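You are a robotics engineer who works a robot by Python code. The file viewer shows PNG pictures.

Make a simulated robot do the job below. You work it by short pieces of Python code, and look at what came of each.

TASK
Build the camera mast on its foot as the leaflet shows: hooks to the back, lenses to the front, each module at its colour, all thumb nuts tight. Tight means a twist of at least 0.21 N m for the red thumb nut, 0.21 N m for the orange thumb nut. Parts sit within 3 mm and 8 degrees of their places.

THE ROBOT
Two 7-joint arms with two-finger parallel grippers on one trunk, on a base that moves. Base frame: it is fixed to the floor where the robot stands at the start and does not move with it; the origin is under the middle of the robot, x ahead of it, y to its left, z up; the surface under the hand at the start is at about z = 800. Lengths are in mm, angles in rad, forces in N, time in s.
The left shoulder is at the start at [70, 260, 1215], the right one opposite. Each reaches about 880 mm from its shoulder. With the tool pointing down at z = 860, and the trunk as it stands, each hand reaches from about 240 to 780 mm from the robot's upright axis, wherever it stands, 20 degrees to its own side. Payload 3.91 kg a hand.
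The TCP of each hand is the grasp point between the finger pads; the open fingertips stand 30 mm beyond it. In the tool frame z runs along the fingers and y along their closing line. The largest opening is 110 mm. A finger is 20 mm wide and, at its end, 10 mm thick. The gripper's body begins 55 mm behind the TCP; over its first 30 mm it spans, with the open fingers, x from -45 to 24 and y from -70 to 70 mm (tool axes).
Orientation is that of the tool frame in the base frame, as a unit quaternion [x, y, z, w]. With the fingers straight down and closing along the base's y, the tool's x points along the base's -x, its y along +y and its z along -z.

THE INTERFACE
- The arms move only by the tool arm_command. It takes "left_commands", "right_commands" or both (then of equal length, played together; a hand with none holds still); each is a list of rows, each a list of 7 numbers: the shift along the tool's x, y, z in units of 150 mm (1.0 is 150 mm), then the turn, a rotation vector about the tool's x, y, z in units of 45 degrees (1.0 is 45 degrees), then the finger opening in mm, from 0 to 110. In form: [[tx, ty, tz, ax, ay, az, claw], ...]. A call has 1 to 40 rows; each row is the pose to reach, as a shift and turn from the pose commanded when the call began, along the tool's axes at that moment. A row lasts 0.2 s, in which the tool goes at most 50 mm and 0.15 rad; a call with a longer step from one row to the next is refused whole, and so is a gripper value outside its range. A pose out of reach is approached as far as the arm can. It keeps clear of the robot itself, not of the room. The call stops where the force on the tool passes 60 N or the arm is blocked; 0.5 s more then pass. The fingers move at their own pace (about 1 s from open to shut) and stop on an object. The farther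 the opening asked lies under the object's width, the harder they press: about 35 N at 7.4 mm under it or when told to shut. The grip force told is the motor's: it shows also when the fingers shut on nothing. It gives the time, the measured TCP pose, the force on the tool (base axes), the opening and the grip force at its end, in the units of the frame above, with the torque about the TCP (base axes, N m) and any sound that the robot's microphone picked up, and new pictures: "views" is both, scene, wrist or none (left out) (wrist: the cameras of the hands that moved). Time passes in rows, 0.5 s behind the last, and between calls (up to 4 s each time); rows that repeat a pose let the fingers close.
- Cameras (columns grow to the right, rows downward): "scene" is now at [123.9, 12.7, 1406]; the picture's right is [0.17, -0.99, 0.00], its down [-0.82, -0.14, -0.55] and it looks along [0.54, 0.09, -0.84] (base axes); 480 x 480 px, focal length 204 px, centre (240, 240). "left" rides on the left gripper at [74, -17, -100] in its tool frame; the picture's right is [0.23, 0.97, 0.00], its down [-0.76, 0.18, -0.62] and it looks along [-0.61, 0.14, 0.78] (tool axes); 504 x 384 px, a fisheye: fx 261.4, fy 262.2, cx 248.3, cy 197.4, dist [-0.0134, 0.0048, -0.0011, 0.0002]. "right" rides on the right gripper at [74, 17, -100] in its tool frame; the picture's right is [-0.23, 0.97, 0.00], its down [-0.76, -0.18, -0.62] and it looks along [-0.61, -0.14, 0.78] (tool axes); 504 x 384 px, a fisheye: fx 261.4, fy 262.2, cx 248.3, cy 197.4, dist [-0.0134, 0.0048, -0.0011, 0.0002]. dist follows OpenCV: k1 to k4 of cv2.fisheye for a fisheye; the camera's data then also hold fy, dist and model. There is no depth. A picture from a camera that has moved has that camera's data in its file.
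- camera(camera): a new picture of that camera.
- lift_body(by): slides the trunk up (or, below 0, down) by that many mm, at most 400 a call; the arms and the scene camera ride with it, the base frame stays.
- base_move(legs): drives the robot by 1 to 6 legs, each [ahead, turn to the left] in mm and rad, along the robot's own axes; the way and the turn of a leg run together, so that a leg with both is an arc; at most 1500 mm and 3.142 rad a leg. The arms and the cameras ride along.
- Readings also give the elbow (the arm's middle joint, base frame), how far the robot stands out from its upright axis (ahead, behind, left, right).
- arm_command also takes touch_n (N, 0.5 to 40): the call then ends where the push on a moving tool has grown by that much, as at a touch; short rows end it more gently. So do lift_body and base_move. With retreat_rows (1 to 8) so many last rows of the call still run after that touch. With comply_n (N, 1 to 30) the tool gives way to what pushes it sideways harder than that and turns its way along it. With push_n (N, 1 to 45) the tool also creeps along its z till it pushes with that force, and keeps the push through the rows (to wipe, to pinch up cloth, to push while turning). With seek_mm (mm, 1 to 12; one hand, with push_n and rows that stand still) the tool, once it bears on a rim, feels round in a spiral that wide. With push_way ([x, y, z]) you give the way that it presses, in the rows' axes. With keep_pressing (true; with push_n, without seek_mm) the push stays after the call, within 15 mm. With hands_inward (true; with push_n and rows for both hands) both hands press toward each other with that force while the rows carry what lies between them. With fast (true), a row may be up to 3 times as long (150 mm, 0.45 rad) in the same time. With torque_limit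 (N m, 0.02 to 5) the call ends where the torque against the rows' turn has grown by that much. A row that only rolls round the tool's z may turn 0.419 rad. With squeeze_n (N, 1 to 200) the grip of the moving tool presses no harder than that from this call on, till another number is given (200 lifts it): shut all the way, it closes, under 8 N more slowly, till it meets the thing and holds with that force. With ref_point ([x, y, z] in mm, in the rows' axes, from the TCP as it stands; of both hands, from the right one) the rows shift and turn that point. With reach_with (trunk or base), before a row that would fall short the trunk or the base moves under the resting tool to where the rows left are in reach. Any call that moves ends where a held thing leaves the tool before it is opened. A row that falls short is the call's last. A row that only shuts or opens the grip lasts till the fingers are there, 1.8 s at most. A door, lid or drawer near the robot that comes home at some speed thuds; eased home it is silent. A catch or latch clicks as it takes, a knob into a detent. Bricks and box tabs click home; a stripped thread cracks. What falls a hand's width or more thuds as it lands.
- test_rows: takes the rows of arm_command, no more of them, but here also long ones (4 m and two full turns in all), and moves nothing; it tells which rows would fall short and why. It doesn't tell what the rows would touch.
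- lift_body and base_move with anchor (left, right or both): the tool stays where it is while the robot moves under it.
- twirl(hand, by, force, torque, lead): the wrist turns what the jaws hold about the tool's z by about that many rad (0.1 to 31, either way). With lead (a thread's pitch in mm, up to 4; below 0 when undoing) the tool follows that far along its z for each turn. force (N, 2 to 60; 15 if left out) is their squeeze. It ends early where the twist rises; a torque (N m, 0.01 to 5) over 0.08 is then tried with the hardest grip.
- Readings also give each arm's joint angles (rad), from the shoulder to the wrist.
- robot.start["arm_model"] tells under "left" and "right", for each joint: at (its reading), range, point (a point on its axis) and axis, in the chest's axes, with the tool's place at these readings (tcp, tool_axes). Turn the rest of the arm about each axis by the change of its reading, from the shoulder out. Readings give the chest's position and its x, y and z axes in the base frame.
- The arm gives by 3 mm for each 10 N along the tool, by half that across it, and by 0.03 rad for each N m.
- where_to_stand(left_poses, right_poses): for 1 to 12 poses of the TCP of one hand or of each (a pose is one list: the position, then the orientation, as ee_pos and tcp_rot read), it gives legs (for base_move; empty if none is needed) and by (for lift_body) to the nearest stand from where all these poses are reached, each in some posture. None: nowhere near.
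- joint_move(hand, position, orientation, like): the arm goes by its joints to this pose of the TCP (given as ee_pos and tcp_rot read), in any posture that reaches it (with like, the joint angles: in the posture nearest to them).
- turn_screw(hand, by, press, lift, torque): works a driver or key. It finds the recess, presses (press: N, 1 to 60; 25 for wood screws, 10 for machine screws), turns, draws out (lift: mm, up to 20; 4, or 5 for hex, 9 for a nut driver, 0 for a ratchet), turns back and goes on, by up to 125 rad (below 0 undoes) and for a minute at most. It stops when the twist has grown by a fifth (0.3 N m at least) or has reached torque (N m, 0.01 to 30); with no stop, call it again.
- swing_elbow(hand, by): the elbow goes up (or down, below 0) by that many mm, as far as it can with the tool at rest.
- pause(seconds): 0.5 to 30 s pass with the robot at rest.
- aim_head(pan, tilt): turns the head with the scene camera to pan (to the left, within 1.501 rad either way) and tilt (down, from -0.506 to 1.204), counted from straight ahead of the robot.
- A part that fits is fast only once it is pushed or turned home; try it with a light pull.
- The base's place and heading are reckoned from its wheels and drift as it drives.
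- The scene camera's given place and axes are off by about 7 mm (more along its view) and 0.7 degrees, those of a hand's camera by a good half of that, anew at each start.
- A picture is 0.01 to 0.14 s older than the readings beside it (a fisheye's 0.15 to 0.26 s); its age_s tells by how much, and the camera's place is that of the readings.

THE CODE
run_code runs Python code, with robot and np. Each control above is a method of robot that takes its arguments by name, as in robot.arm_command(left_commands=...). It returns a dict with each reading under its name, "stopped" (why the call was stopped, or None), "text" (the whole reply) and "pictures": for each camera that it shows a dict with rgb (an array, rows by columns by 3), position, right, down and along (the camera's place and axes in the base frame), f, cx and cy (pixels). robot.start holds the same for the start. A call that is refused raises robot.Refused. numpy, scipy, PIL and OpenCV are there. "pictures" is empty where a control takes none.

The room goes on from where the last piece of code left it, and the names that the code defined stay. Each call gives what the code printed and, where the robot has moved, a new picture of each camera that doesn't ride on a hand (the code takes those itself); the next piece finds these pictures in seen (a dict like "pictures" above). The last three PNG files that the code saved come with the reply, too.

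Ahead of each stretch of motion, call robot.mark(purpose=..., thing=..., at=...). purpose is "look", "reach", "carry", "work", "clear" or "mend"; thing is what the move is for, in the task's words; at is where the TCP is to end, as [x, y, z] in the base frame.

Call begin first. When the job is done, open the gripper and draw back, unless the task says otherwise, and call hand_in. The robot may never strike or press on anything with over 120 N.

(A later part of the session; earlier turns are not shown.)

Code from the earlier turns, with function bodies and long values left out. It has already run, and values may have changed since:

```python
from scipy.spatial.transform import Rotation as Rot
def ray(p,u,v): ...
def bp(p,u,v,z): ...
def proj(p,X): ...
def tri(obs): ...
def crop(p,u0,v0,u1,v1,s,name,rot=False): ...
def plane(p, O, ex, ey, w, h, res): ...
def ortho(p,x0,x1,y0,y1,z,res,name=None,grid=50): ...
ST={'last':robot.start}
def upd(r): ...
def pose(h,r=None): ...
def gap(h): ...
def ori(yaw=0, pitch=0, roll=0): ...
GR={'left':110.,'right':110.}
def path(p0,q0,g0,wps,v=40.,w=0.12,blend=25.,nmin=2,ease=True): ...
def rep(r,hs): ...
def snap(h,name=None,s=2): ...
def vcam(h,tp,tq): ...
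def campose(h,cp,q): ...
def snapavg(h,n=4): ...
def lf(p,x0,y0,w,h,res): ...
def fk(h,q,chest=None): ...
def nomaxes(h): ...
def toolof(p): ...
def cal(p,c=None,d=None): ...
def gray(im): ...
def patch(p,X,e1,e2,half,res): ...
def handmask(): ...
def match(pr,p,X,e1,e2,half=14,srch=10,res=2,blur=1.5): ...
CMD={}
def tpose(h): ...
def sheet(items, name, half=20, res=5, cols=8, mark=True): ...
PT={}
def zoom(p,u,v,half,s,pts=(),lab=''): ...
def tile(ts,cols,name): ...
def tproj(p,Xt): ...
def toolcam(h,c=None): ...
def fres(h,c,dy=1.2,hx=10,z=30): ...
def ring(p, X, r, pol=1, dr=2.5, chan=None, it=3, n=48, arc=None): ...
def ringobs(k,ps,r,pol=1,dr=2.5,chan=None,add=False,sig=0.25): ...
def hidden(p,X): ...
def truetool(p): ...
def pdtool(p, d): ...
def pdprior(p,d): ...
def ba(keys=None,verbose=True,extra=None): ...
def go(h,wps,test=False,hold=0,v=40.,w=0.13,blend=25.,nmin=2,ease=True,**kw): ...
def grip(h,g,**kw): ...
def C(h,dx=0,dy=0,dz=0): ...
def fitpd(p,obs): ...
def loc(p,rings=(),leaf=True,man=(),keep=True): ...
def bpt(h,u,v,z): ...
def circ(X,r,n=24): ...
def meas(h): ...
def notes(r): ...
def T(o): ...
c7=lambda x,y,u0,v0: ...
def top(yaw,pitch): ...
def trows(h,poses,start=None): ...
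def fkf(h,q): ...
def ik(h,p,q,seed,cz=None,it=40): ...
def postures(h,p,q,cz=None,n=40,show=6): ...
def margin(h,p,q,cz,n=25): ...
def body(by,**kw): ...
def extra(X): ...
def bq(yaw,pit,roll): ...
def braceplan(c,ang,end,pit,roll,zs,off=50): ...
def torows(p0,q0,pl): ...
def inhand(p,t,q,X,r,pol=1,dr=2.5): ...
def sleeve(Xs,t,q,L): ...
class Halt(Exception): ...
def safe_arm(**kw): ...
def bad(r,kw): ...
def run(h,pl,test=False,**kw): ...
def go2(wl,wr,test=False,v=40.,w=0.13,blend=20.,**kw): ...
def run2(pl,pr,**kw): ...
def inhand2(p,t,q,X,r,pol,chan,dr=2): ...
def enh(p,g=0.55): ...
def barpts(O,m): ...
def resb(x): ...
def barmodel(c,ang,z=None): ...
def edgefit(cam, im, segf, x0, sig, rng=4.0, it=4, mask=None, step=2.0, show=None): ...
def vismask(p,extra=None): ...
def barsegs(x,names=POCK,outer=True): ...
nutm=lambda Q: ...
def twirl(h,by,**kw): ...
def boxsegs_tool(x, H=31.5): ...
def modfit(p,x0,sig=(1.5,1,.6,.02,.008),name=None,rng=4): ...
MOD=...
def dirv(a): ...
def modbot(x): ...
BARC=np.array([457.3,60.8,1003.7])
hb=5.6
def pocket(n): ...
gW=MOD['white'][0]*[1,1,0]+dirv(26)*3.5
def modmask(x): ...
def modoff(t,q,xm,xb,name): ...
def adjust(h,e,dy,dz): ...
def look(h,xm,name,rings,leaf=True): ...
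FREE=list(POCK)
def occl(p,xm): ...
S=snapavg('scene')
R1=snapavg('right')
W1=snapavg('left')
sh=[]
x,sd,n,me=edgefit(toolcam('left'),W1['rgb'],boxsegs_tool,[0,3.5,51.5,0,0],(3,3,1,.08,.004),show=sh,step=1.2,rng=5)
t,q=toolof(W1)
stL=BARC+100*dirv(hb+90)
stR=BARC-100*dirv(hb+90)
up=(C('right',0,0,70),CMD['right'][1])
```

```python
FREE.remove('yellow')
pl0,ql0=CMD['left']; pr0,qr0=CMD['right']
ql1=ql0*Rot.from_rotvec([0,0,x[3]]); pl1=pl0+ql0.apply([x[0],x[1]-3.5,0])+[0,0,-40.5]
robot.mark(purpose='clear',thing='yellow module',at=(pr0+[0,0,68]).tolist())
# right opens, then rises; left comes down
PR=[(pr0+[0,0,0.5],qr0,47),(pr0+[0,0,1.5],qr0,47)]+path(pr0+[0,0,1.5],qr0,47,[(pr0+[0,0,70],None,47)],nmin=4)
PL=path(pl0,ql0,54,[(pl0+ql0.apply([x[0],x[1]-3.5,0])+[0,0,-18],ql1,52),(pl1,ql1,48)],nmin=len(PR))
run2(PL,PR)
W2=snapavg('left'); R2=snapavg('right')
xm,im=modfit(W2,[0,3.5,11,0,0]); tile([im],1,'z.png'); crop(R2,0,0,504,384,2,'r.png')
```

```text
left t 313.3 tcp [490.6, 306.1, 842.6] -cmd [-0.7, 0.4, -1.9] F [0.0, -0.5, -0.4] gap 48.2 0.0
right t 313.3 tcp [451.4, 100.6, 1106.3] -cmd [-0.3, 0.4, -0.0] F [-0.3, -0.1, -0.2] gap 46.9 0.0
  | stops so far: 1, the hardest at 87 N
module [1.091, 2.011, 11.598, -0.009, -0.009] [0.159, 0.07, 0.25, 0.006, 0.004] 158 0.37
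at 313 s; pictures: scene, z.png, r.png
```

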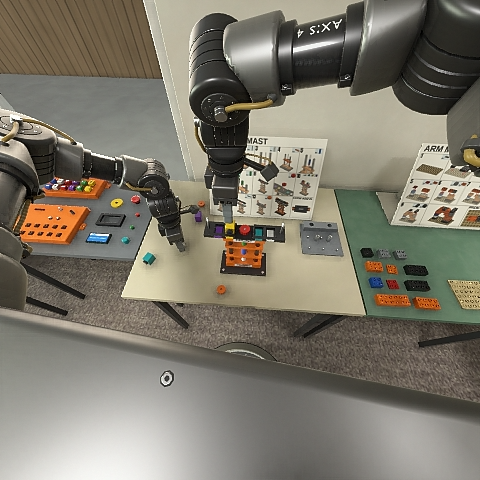

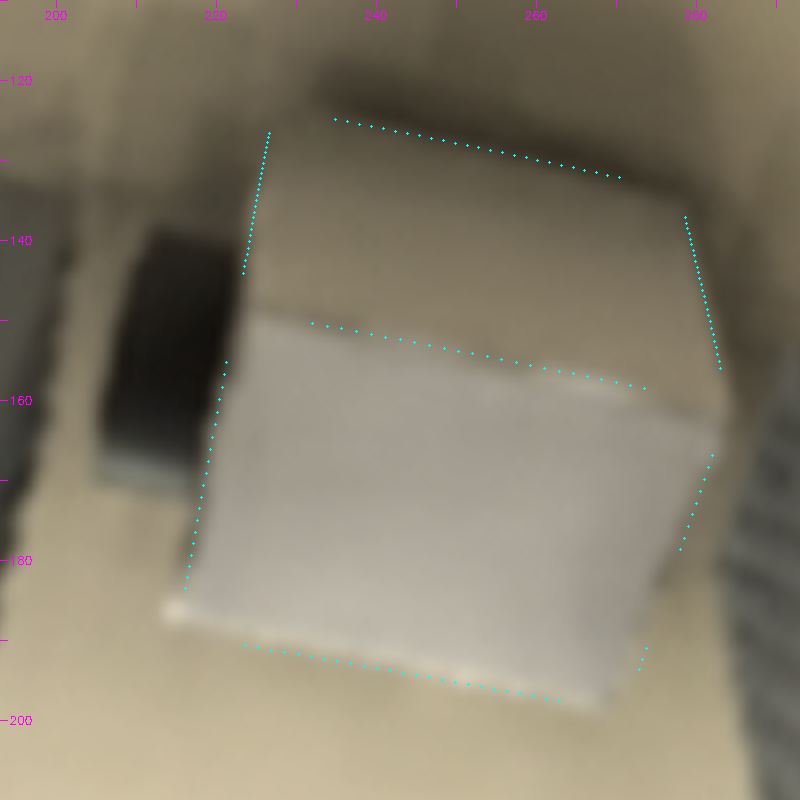

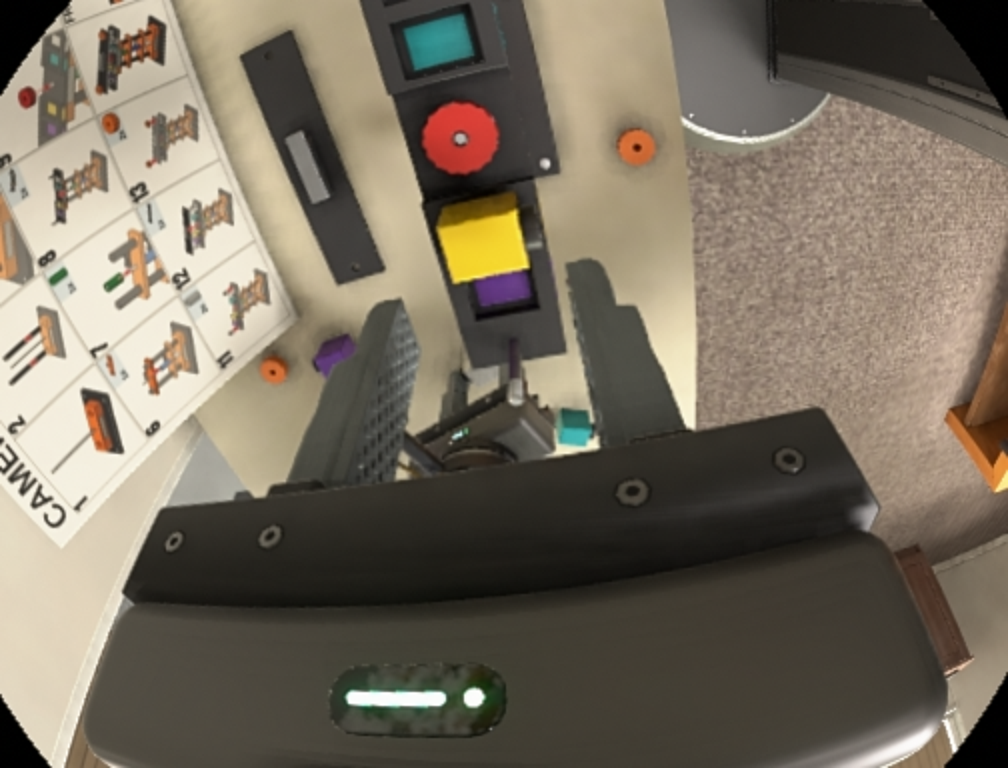

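```python
pl0,ql0=CMD['left']; pr0,qr0=CMD['right']
hv=PT['sp1']+[0,0,52]
robot.mark(purpose='reach',thing='white module and grey spacer',at=hv.tolist())
PR=path(pr0,qr0,47,[((540,-50,1100),ori(95.6),40),((598,-185,960),None,32),(hv,None,30)],v=42)
PL=[(pl0+[0,0,0.5],ql0,0)]*len(PR)
print(len(PR))
run2(PL,PR)
W3=snapavg('left'); R3=snapavg('right')
xm,im=modfit(W3,[0,3.2,11.5,0,0]); tile([im],1,'z.png'); crop(R3,0,0,504,384,2,'r.png')
```

```text
13
left t 316.5 tcp [491.0, 306.1, 843.8] -cmd [-0.2, 0.4, -1.2] F [0.1, 0.7, -0.3] gap 36.0 35.2
right t 316.5 tcp [602.7, -194.0, 886.0] -cmd [0.7, 1.7, 0.3] F [-0.4, -0.4, 0.4] gap 30.9 0.1
  | stops so far: 1, the hardest at 87 N
module [1.089, 2.945, 12.442, 0.018, 0.004] [0.197, 0.073, 0.288, 0.006, 0.004] 114 0.25
at 316 s; pictures: scene, z.png, r.png
```

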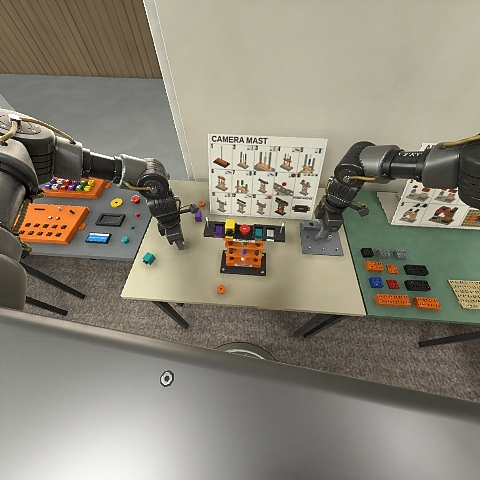

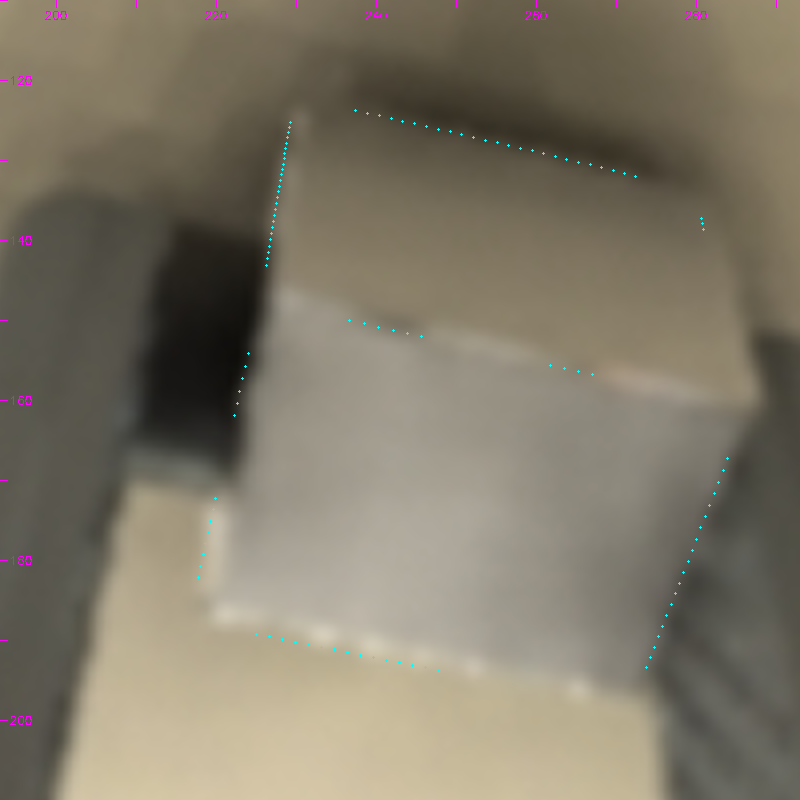

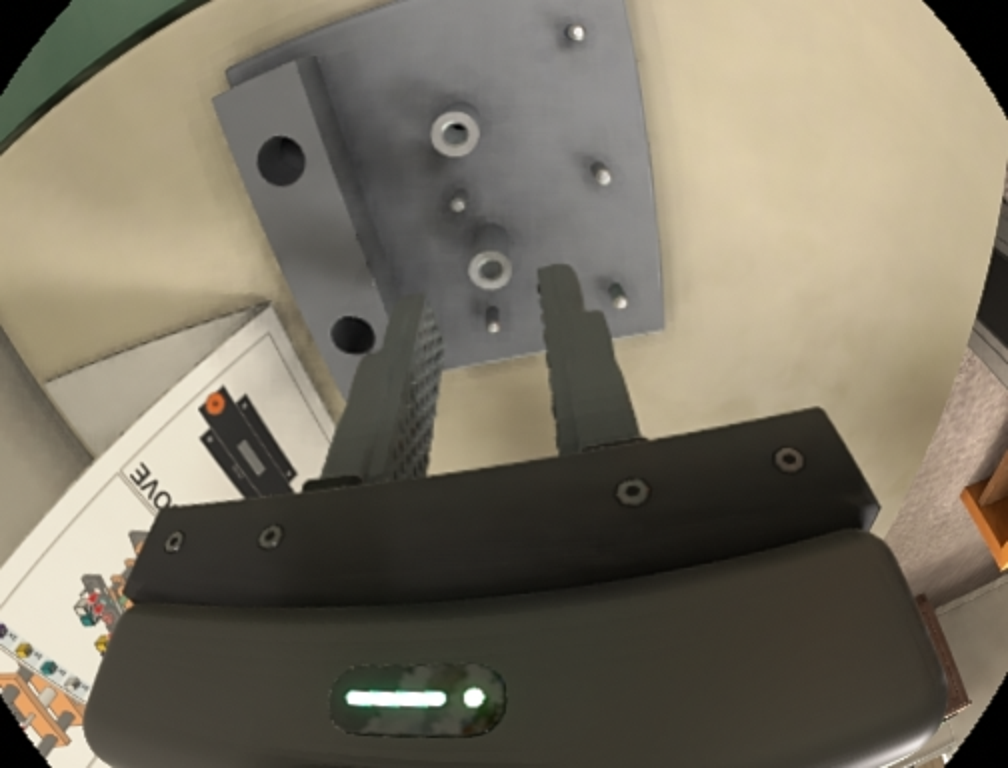

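```python
t,q=loc(R3,['sp1','sp2','tb1','tb2'],leaf=False,keep=False)
for k in('sp1','sp2'):
    print(k,ring(R3,PT[k],7,-1,2),ring(R3,PT[k],3.5,1,1.5))
Y,rr,e=ring(R3,PT['sp1'],7,-1,2); spo=q.inv().apply(Y-t); print(spo)
qP=top(95.6,0)
def hover(n,xm,qP,dz=4): return pocket(n)+[0,0,dz]-qP.apply(modbot(xm))
hW=hover('white',xm,qP); print(hW)
pl0,ql0=CMD['left']
wl=[(pl0+[0,0,30],None,0,20),((498,290,1000),top(-20,0)),((500,200,1108),top(35,0)),((474,30,1104),top(92,0)),(hW+[0,0,28],qP),(hW,qP,0,15)]
go('left',wl,test=True)
```

```text
loc 83 4 med 0.19 {'sp1': 0.3, 'sp2': 0.1, 'tb1': 0.0, 'tb2': 0.2} true [ 602.558 -193.84   885.545] true-read [ 0.779  0.    -0.611] true-cmd [ 0.571  1.852 -0.084] [0.0068, 0.0011, 0.0063]
sp1 (array([ 602.161, -195.786,  833.629]), np.float64(7.049059347864729), 0.07029664236179078) (array([ 601.779, -195.711,  833.629]), np.float64(3.688832984173849), 0.13053668647471195)
sp2 (array([ 606.631, -242.582,  833.619]), np.float64(7.060747600100844), 0.06263487469957374) (array([ 606.42 , -242.298,  833.619]), np.float64(3.6447043797279757), 0.09240524764160907)
[ 2.251  0.575 51.902]
[ 461.514  -12.358 1051.642]
28 every row is in reach
at 316 s; pictures: scene
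```

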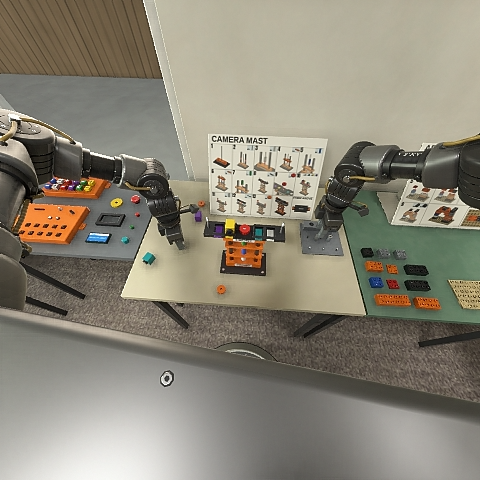

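```python
pr0,qr0=CMD['right']
gR=pr0+(Y-t)+[0,0,16]
robot.mark(purpose='carry',thing='white module',at=hW.tolist())
PL=path(*CMD['left'],0,wl,v=42,w=0.135)
PR=path(pr0,qr0,30,[(gR+[0,0,20],None,28),(gR,None,24)],nmin=6); PR+=[PR[-1]]*(len(PL)-len(PR))
run2(PL,PR)
p=snapavg('left'); xm,im=modfit(p,xm); crop(p,0,0,504,384,2,'l.png')
R4=snapavg('right'); crop(R4,0,0,504,384,2,'r.png')
```

```text
left t 322.2 tcp [460.2, -13.2, 1050.9] -cmd [-1.3, -0.8, -0.8] F [-0.3, 0.0, 0.7] gap 36.0 35.0
right t 322.2 tcp [602.8, -196.8, 849.4] -cmd [1.2, 0.8, -0.4] F [0.3, -0.6, 1.1] gap 23.8 0.1
  | stops so far: 1, the hardest at 87 N
module [0.088, 3.282, 13.4, 0.019, 0.031] [0.174, 0.071, 0.305, 0.005, 0.003] 139 0.3
at 322 s; pictures: scene, l.png, r.png
```

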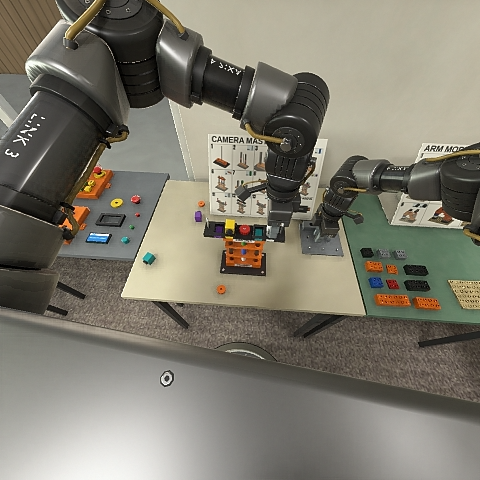

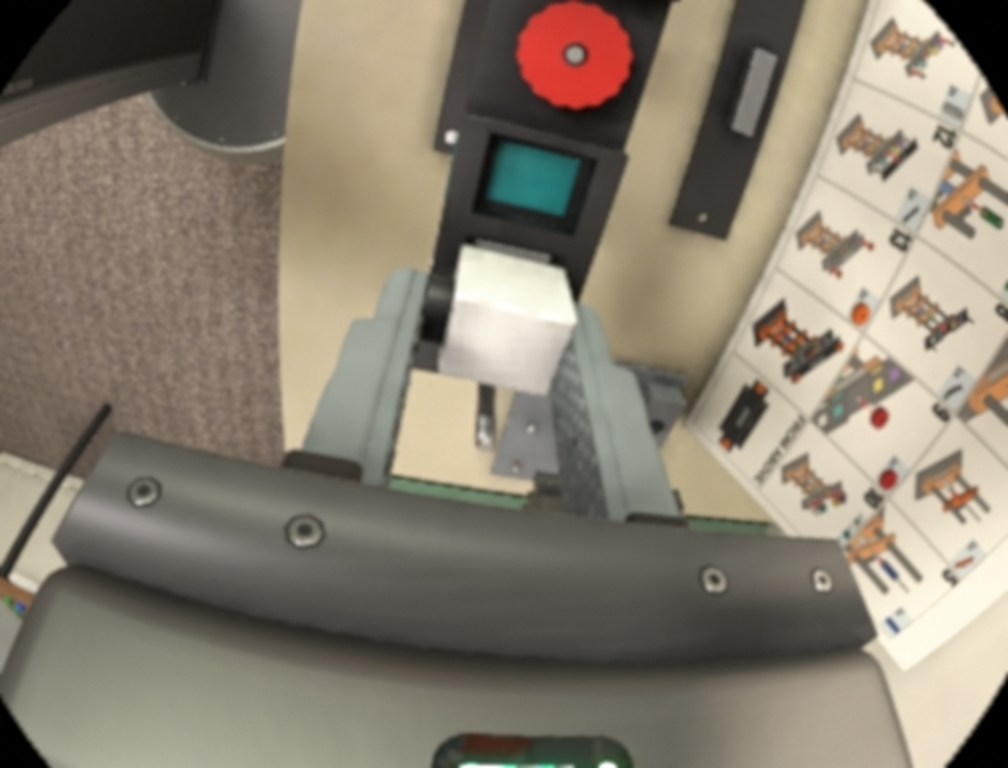

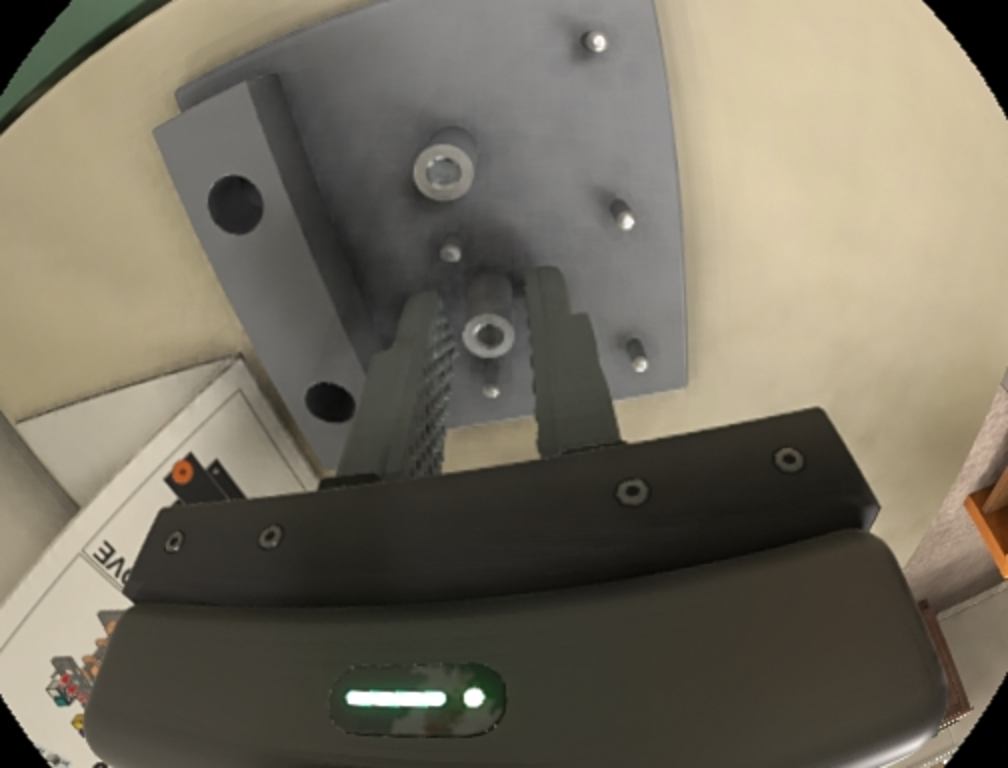

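```python
xm,im=modfit(p,[1.0,3.0,12.4,0.01,0.004],sig=(.7,.4,.3,.01,.003))
p,e,dy=look('left',xm,'white',['covR','scrFR'])
def showlook(p,name='z.png',extra=[]):
    tile([zoom(p,258,110,60,7,p['sh'][1])]+extra,2,name)
tile([im,zoom(p,258,100,50,8,p['sh'][1])],2,'z.png')
t,q=loc(R4,['sp1','sp2','tb1','tb2'],leaf=False,keep=False); print(inhand(R4,t,q,PT['sp1'],7,-1,2))
```

```text
module [1.464, 3.312, 12.858, 0.013, 0.0] [0.151, 0.063, 0.206, 0.005, 0.003] 142 0.44
loc 86 31 med 0.18 {'scrFR': 0.1} true [ 459.74   -12.84  1051.325] true-read [0.543 0.335 0.164] true-cmd [-1.774 -0.482 -0.317] [-0.0006, -0.0011, -0.004]
bar [458.107, 59.675, 1001.276, 0.087, 0.002, 0.001] 76 0.22
offset [-1.4, 0.96, 5.69] yaw -0.0058 lean [0.0011, -0.0005, -1.0]
loc 85 4 med 0.27 {'sp1': 0.1, 'sp2': 0.2, 'tb1': 0.3, 'tb2': 0.3} true [ 602.652 -196.063  848.901] true-read [0.124 0.114 0.196] true-cmd [ 1.063  1.575 -0.813] [0.0062, 0.0014, 0.0083]
(array([-0.262,  0.098, 15.274]), np.float64(7.06), 0.07)
at 322 s; pictures: z.png
```

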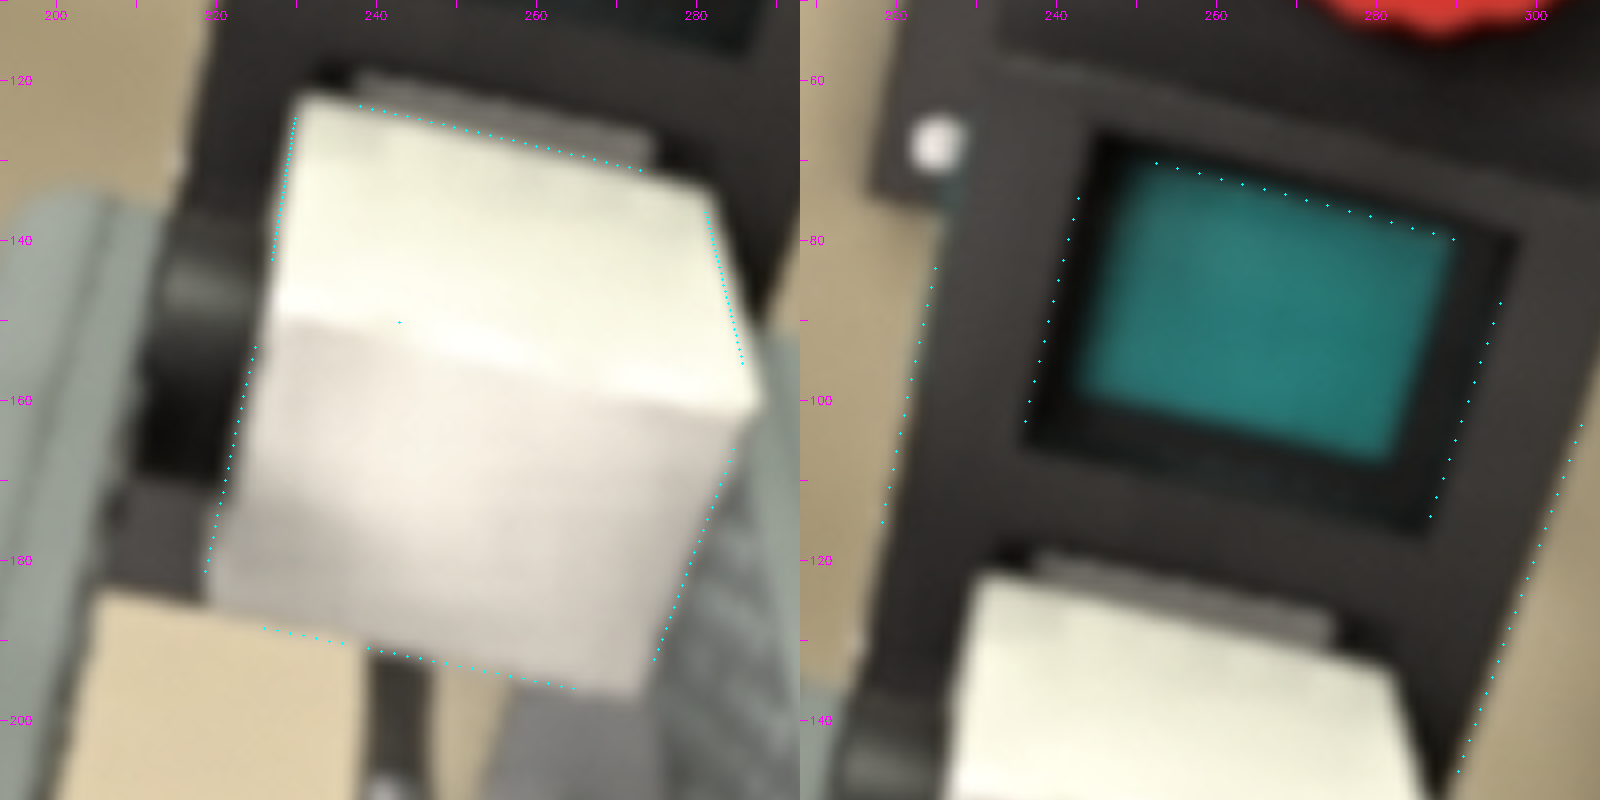

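```python
BARC=np.array([457.2,61.4,1003.3]); hb=5.2
def rimimg(p):
    im=p['rgb'].astype(np.float32); 
    m=im.min(2)            # coloured labels go dark
    return np.repeat(np.clip(m,0,110)[...,None],3,2)*2
def look(h,xm,name,rings,leaf=True,p=None,rng=2.5):
    p=p or snapavg(h); t,q=loc(p,rings,leaf=leaf,keep=False); sh=[]
    xb,sd,n,me=edgefit(cal(p),rimimg(p),lambda x:barsegs(x,FREE),[*BARC,np.radians(hb),0,0],[1.,1.,.6,.01,.003,.003],mask=vismask(p,occl(p,xm)),show=sh,rng=rng); print('bar',np.round(xb,3).tolist(),n,me)
    modoff(t,q,xm,np.array([*BARC,np.radians(hb)]),name)
    e,dy=modoff(t,q,xm,xb,name); p['sh']=sh; return p,e,dy
xm=np.array([1.2,3.1,12.5,0.013,0.002])
p,e,dy=look('left',xm,'white',['covR','scrFR'],p=p)
pp=dict(p); pp['rgb']=rimimg(p).astype(np.uint8)
tile([zoom(pp,258,100,50,8,p['sh'][0]),zoom(p,258,100,50,8,p['sh'][1])],2,'z.png')
print(ring(p,[457.3,61.2,1011],14,-1,2,chan=[1,-.5,-.5]),ring(p,[457.3,61.2,1010],2.8,0,1.2))
```

```text
loc 86 32 med 0.18 {'scrFR': 0.2} true [ 459.732  -12.888 1051.296] true-read [0.535 0.287 0.134] true-cmd [-1.782 -0.53  -0.346] [-0.0004, -0.0012, -0.0039]
bar [457.919, 61.536, 1002.052, 0.084, 0.001, 0.002] 109 0.39
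offset [-0.97, -1.06, 4.0] yaw -0.0099 lean [0.001, 0.0016, -1.0]
offset [-1.21, -1.15, 5.25] yaw -0.0033 lean [0.001, 0.0016, -1.0]
(array([ 457.662,   60.782, 1011.   ]), np.float64(14.166683144371511), 0.12085022353176367) (array([ 457.691,   60.926, 1010.   ]), np.float64(2.0278556868626976), 0.019745470133694765)
at 322 s; pictures: z.png
```

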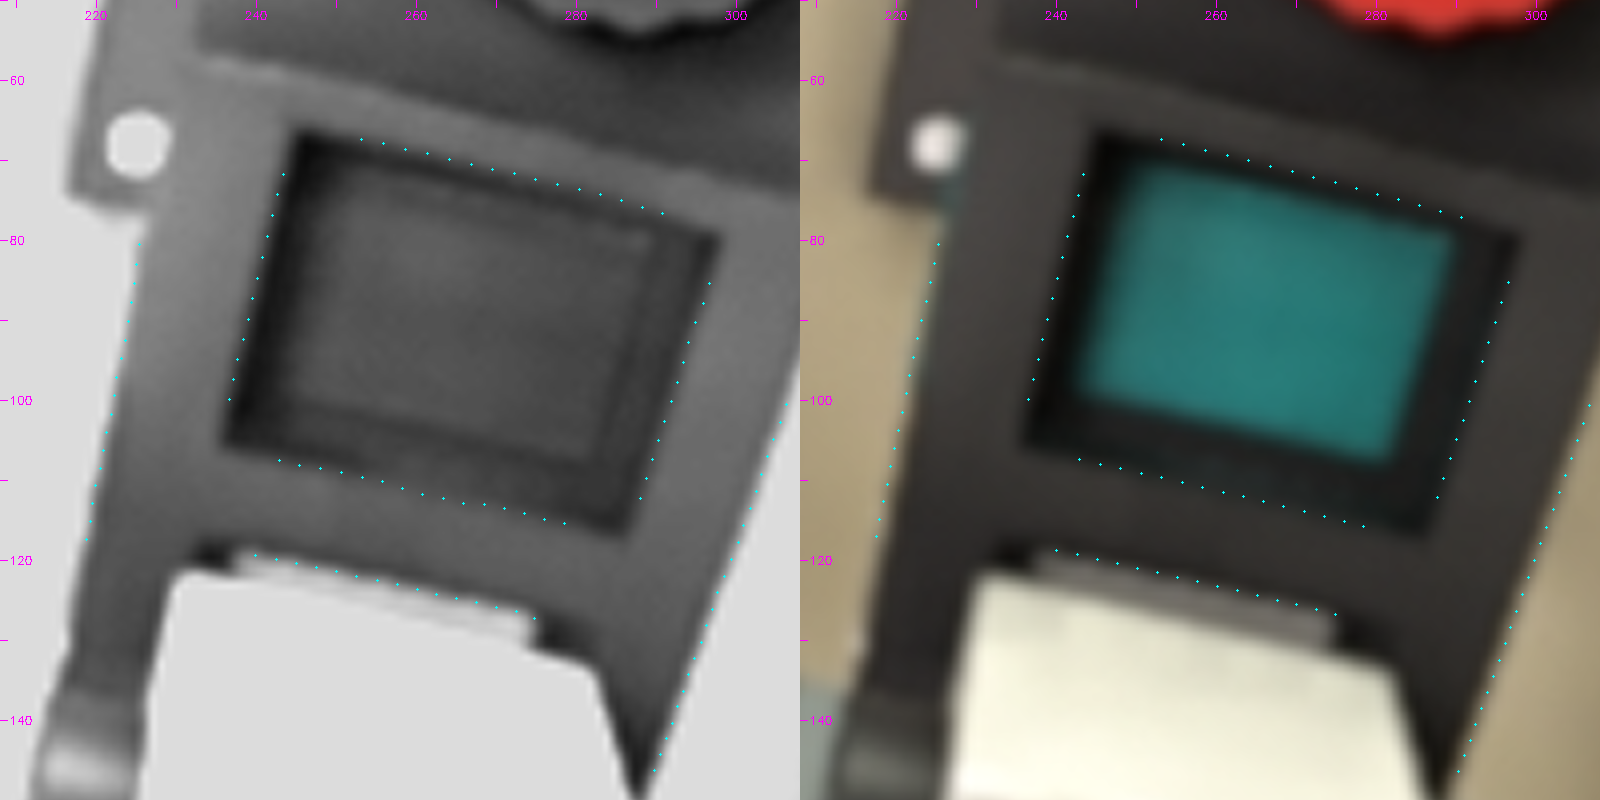

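```python
robot.mark(purpose='carry',thing='white module',at=(hW+[1.1,1.1,-11]).tolist())
pl0,ql0=CMD['left']; pr0,qr0=CMD['right']
tg=pl0+[1.1,1.1,-2.3]; qq=Rot.from_rotvec([0,0,0.005])*ql0
run2([((pl0+tg)/2,qq,0),(tg,qq,0),(tg,qq,0)],[(pr0,qr0,0)]*3)
p,e,dy=look('left',xm,'white',['covR','scrFR'])
tile([zoom(p,258,130,50,8,p['sh'][1])],1,'z.png')
```

```text
left t 322.9 tcp [462.2, -11.1, 1049.8] -cmd [-0.4, 0.1, 0.4] F [-0.2, -0.8, 0.0] gap 35.8 34.4
right t 322.9 tcp [603.1, -196.5, 849.2] -cmd [1.5, 1.1, -0.5] F [-0.2, 0.0, 0.3] gap 12.7 35.5
  | stops so far: 1, the hardest at 87 N
loc 87 31 med 0.17 {'scrFR': 0.1} true [ 461.35   -11.663 1050.379] true-read [ 0.599 -0.08  -0.229] true-cmd [-1.264 -0.405  1.037] [-0.0011, 0.0002, -0.0017]
bar [458.163, 61.894, 1002.255, 0.091, 0.0, 0.001] 106 0.42
offset [0.57, 0.16, 3.08] yaw -0.0027 lean [-0.0004, 0.0009, -1.0]
offset [-0.4, -0.33, 4.12] yaw -0.0029 lean [-0.0004, 0.0009, -1.0]
at 323 s; pictures: scene, z.png
```

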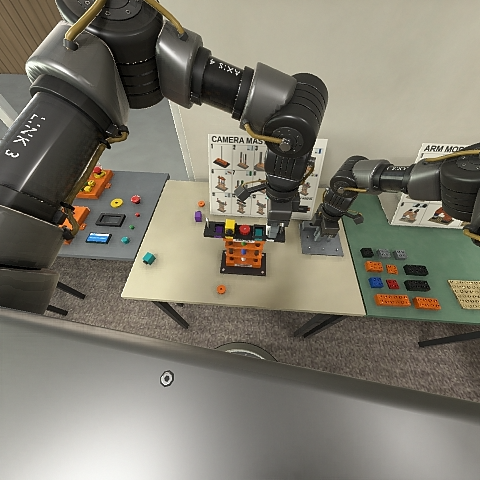

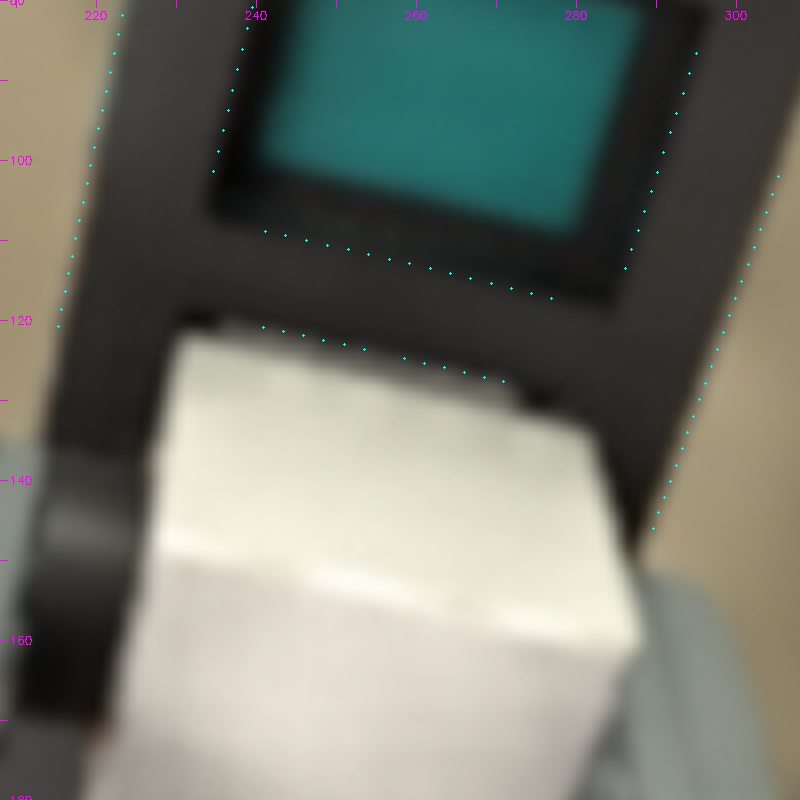

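```python
pl0,ql0=CMD['left']
r=run('left',[(pl0+[0,0,-d],ql0,0) for d in (3,6,8.5,10.5,12.5,14)],touch_n=5)
p=snapavg('left'); t,q=loc(p,['covR','scrFR'],keep=False); print('bottom',t+q.apply(modbot(xm)))
tile([zoom(p,258,130,50,8)],1,'z.png')
```

```text
left t 324.5 rows 6 tcp [461.7, -11.9, 1039.3] -cmd [-0.9, -0.6, 0.2] [0.0006, 0.0025, -0.0016] F [-0.1, 0.4, -0.2] T [0.01, 0.03, -0.03] gap 35.8 gf 35.0 J [1.885, -0.044, -1.885, 1.712, -1.203, 0.267, 1.857]
  | stops so far: 1, the hardest at 87 N
  | stopped in row 5 (left hand): the force on the tool changed by as much as was asked; the commanded pose now lies on the row's line, as far along as the tool got
loc 88 28 med 0.17 {'scrFR': 0.2} true [ 461.976  -11.741 1039.575] true-read [ 0.499  0.394 -0.029] true-cmd [-0.638 -0.482  0.433] [-0.0008, 0.0014, -0.0023]
bottom [464.872 -10.207 995.569]
at 325 s; pictures: scene, z.png
```

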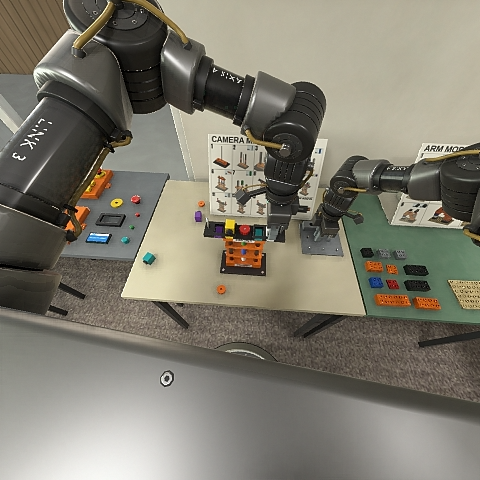

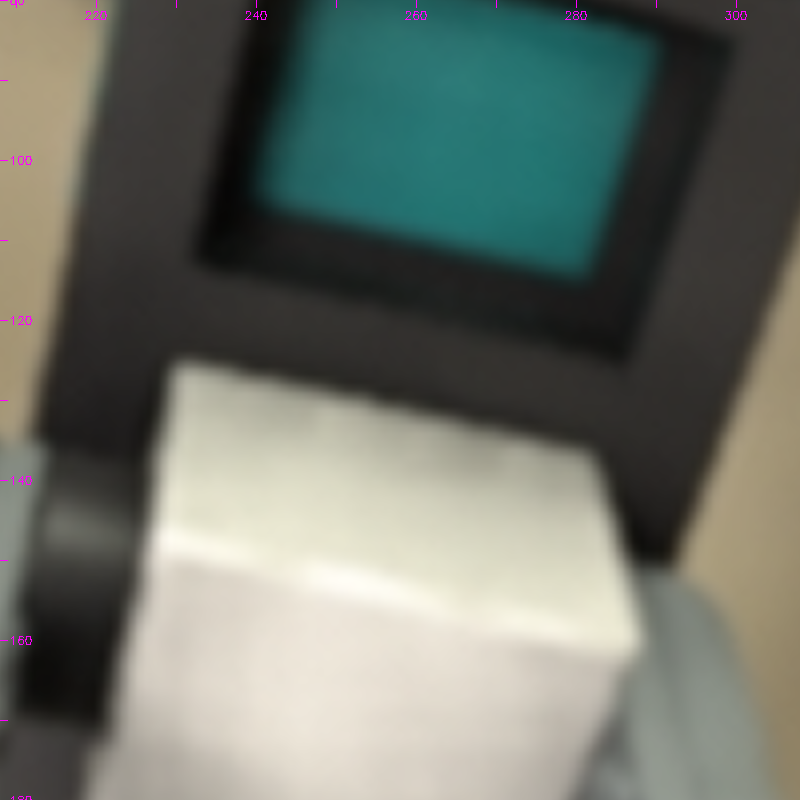

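```python
FREE.remove('white')
def release_then(h,g,wps,**kw):
    p0,q0=CMD[h]
    pl=[(p0+[0,0,.5],q0,g),(p0+[0,0,1.5],q0,g)]+path(p0+[0,0,1.5],q0,g,wps,**kw)
    return pl
c,hd=MOD['teal']; qT=top(hd-90,0); gT=c+3.3*dirv(hd); hv=np.array([gT[0],gT[1],884.])
pl0,ql0=CMD['left']
robot.mark(purpose='reach',thing='teal module',at=hv.tolist())
pl=release_then('left',47,[(pl0+[0,0,35],None,47,25),(pl0+[0,10,62],None,47),((440,215,1100),top(88,0),52),((412,375,960),qT,54),(hv,qT,54)],v=44,blend=20)
run('left',pl)
p=snapavg('left'); crop(p,0,0,504,384,2,'l.png')
def premod(p,z=52,y=3.3):
    sh=[]; x,sd,n,me=edgefit(toolcam(p['hand']),p['rgb'],boxsegs_tool,[0,y,z,0,0],(3,3,1,.08,.004),show=sh,step=1.2,rng=5)
    print(x.round(3),sd.round(3),n,me); tile([zoom(p,250,135,50,8,sh[1])],1,'z.png'); return x
x=premod(p)
```

```text
left t 329.5 rows 18 tcp [407.0, 394.7, 883.0] -cmd [-0.0, -0.6, -1.0] [-0.0021, -0.0005, -0.0017] F [0.3, -0.5, -0.3] T [-0.02, 0.0, -0.01] gap 53.9 gf 0.0 J [1.616, 1.009, -2.136, 2.023, -1.077, -0.197, 0.71]
  | stops so far: 1, the hardest at 87 N
[ 0.793  2.76  53.809  0.014 -0.007] [0.167 0.072 0.367 0.006 0.003] 167 0.22
at 330 s; pictures: scene, l.png, z.png
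```

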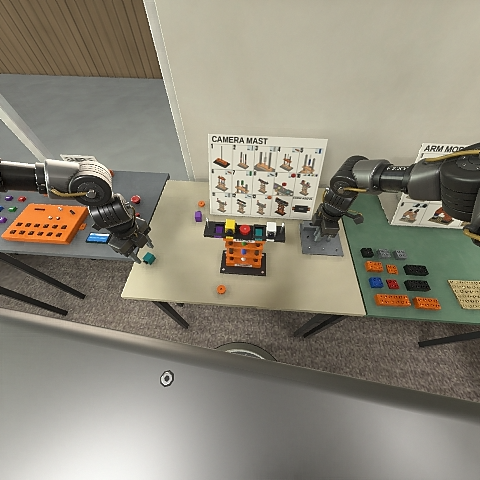

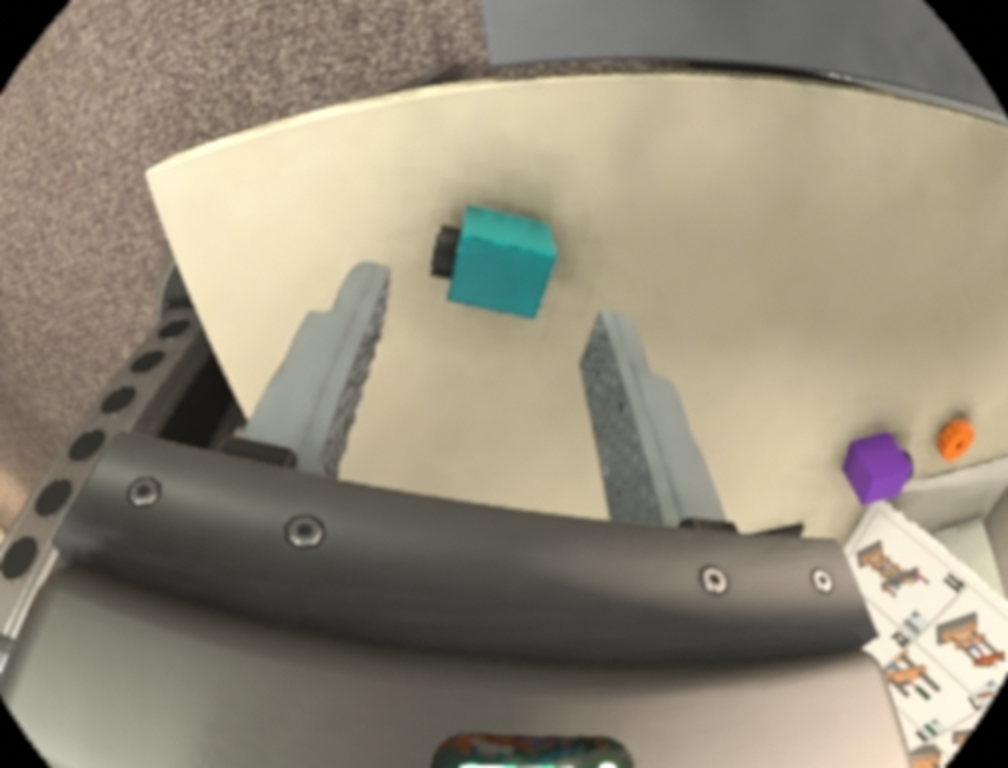

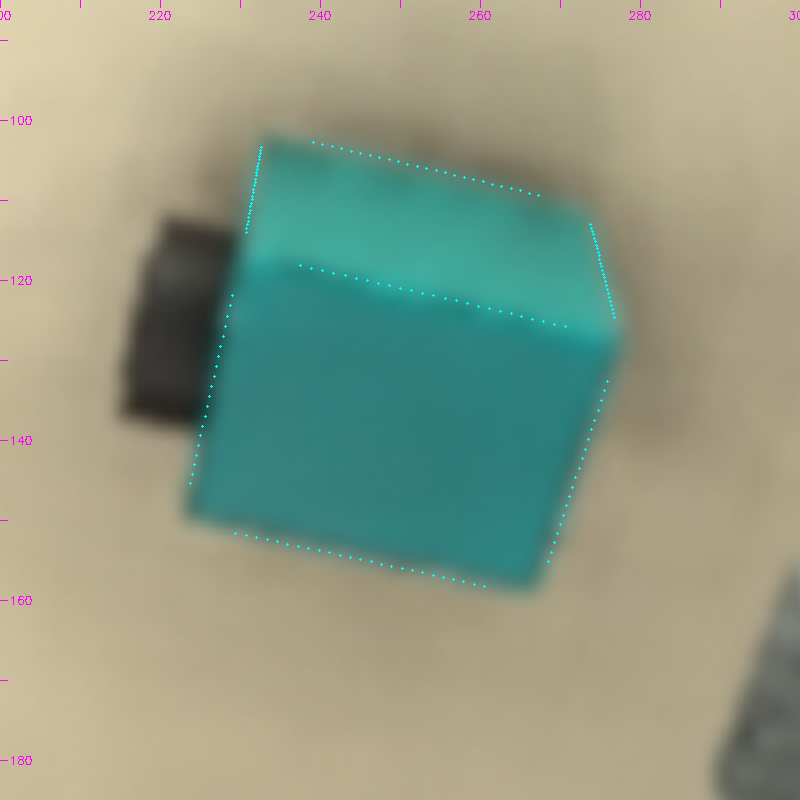

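```python
def downgrip(h,x,y=3.1,dz=40):
    p0,q0=CMD[h]; q1=q0*Rot.from_rotvec([0,0,x[3]]); sft=q0.apply([x[0]*.8,x[1]-y,0]); p1=p0+sft+[0,0,-dz]
    pl=path(p0,q0,GR[h],[(p0+sft+[0,0,-18],q1,51),(p1,q1,46)],nmin=5)+[(p1,q1,0)]
    return run(h,pl)
robot.mark(purpose='reach',thing='teal module',at=[gT[0],gT[1],844])
downgrip('left',x,dz=39.5)
p=snapavg('left'); xm,im=modfit(p,[0.3,3.1,12.3,0,0]); tile([im],1,'z.png')
```

```text
left t 331.6 rows 6 tcp [407.5, 395.9, 844.5] -cmd [0.7, -0.1, 0.0] [-0.001, 0.0014, -0.006] F [-0.2, -0.7, 0.4] T [0.0, 0.02, 0.01] gap 35.8 gf 35.1 J [1.515, 0.981, -2.14, 1.941, -0.998, -0.237, 0.634]
  | stops so far: 1, the hardest at 87 N
module [-1.316, 3.635, 13.298, -0.018, -0.003] [0.161, 0.07, 0.289, 0.006, 0.003] 165 0.33
at 332 s; pictures: scene, z.png
```

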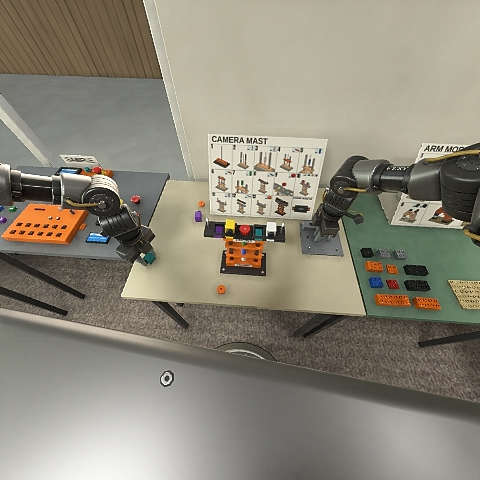

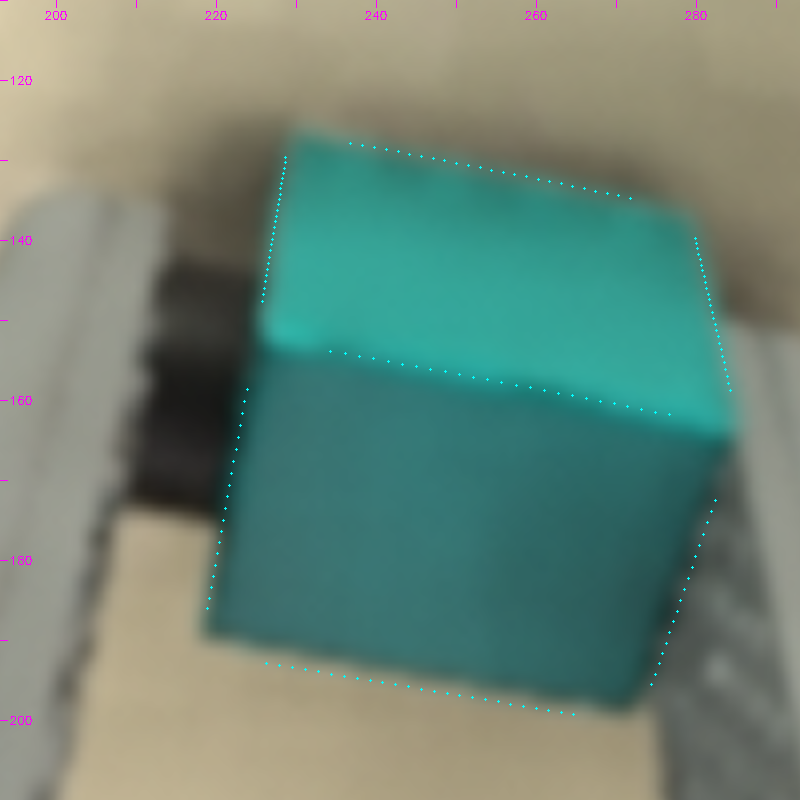

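```python
BARC=np.array([457.6,61.5,1003.0]); hb=5.2
qP=top(hb+90,0)*Rot.from_rotvec([0,0,-xm[3]*.6])
hW=hover('teal',xm,qP)+[1.1,0.6,0]; pl0,ql0=CMD['left']
robot.mark(purpose='carry',thing='teal module',at=hW.tolist())
go('left',[(pl0+[0,0,30],None,0,22),((420,340,1010),top(82,0)),((442,215,1110),top(90,0)),((456,60,1106),qP),(hW+[0,0,32],qP),(hW,qP,0,16)],v=44,blend=20)
p=snapavg('left'); xm2,im=modfit(p,xm,sig=(.7,.4,.3,.01,.003)); crop(p,0,0,504,384,2,'l.png')
p,e,dy=look('left',xm2,'teal',['covR','scrFL'],p=p)
tile([im,zoom(p,258,100,50,8,p['sh'][1])],2,'z.png')
```

```text
left t 335.3 rows 17 tcp [457.5, 21.8, 1051.9] -cmd [-1.0, -1.6, 0.1] [-0.0013, -0.0005, -0.0022] F [0.5, 0.3, -0.2] T [-0.02, 0.03, 0.0] gap 35.8 gf 34.8 J [1.95, 0.04, -1.929, 1.831, -1.143, 0.281, 1.861]
  | stops so far: 1, the hardest at 87 N
module [-0.887, 3.602, 13.731, -0.015, -0.009] [0.129, 0.055, 0.191, 0.005, 0.003] 159 0.38
loc 91 24 med 0.22 {} true [ 457.404   22.136 1053.714] true-read [0.038 0.201 1.691] true-cmd [-1.186 -1.235  1.916] [-0.0037, -0.0061, -0.0009]
bar [456.889, 62.753, 1002.749, 0.089, 0.0, -0.0] 20 0.07
offset [0.14, -0.57, 5.51] yaw 0.0029 lean [0.0068, -0.0124, -0.9999]
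offset [0.92, -1.82, 5.76] yaw 0.0046 lean [0.0068, -0.0124, -0.9999]
at 335 s; pictures: scene, l.png, z.png
```

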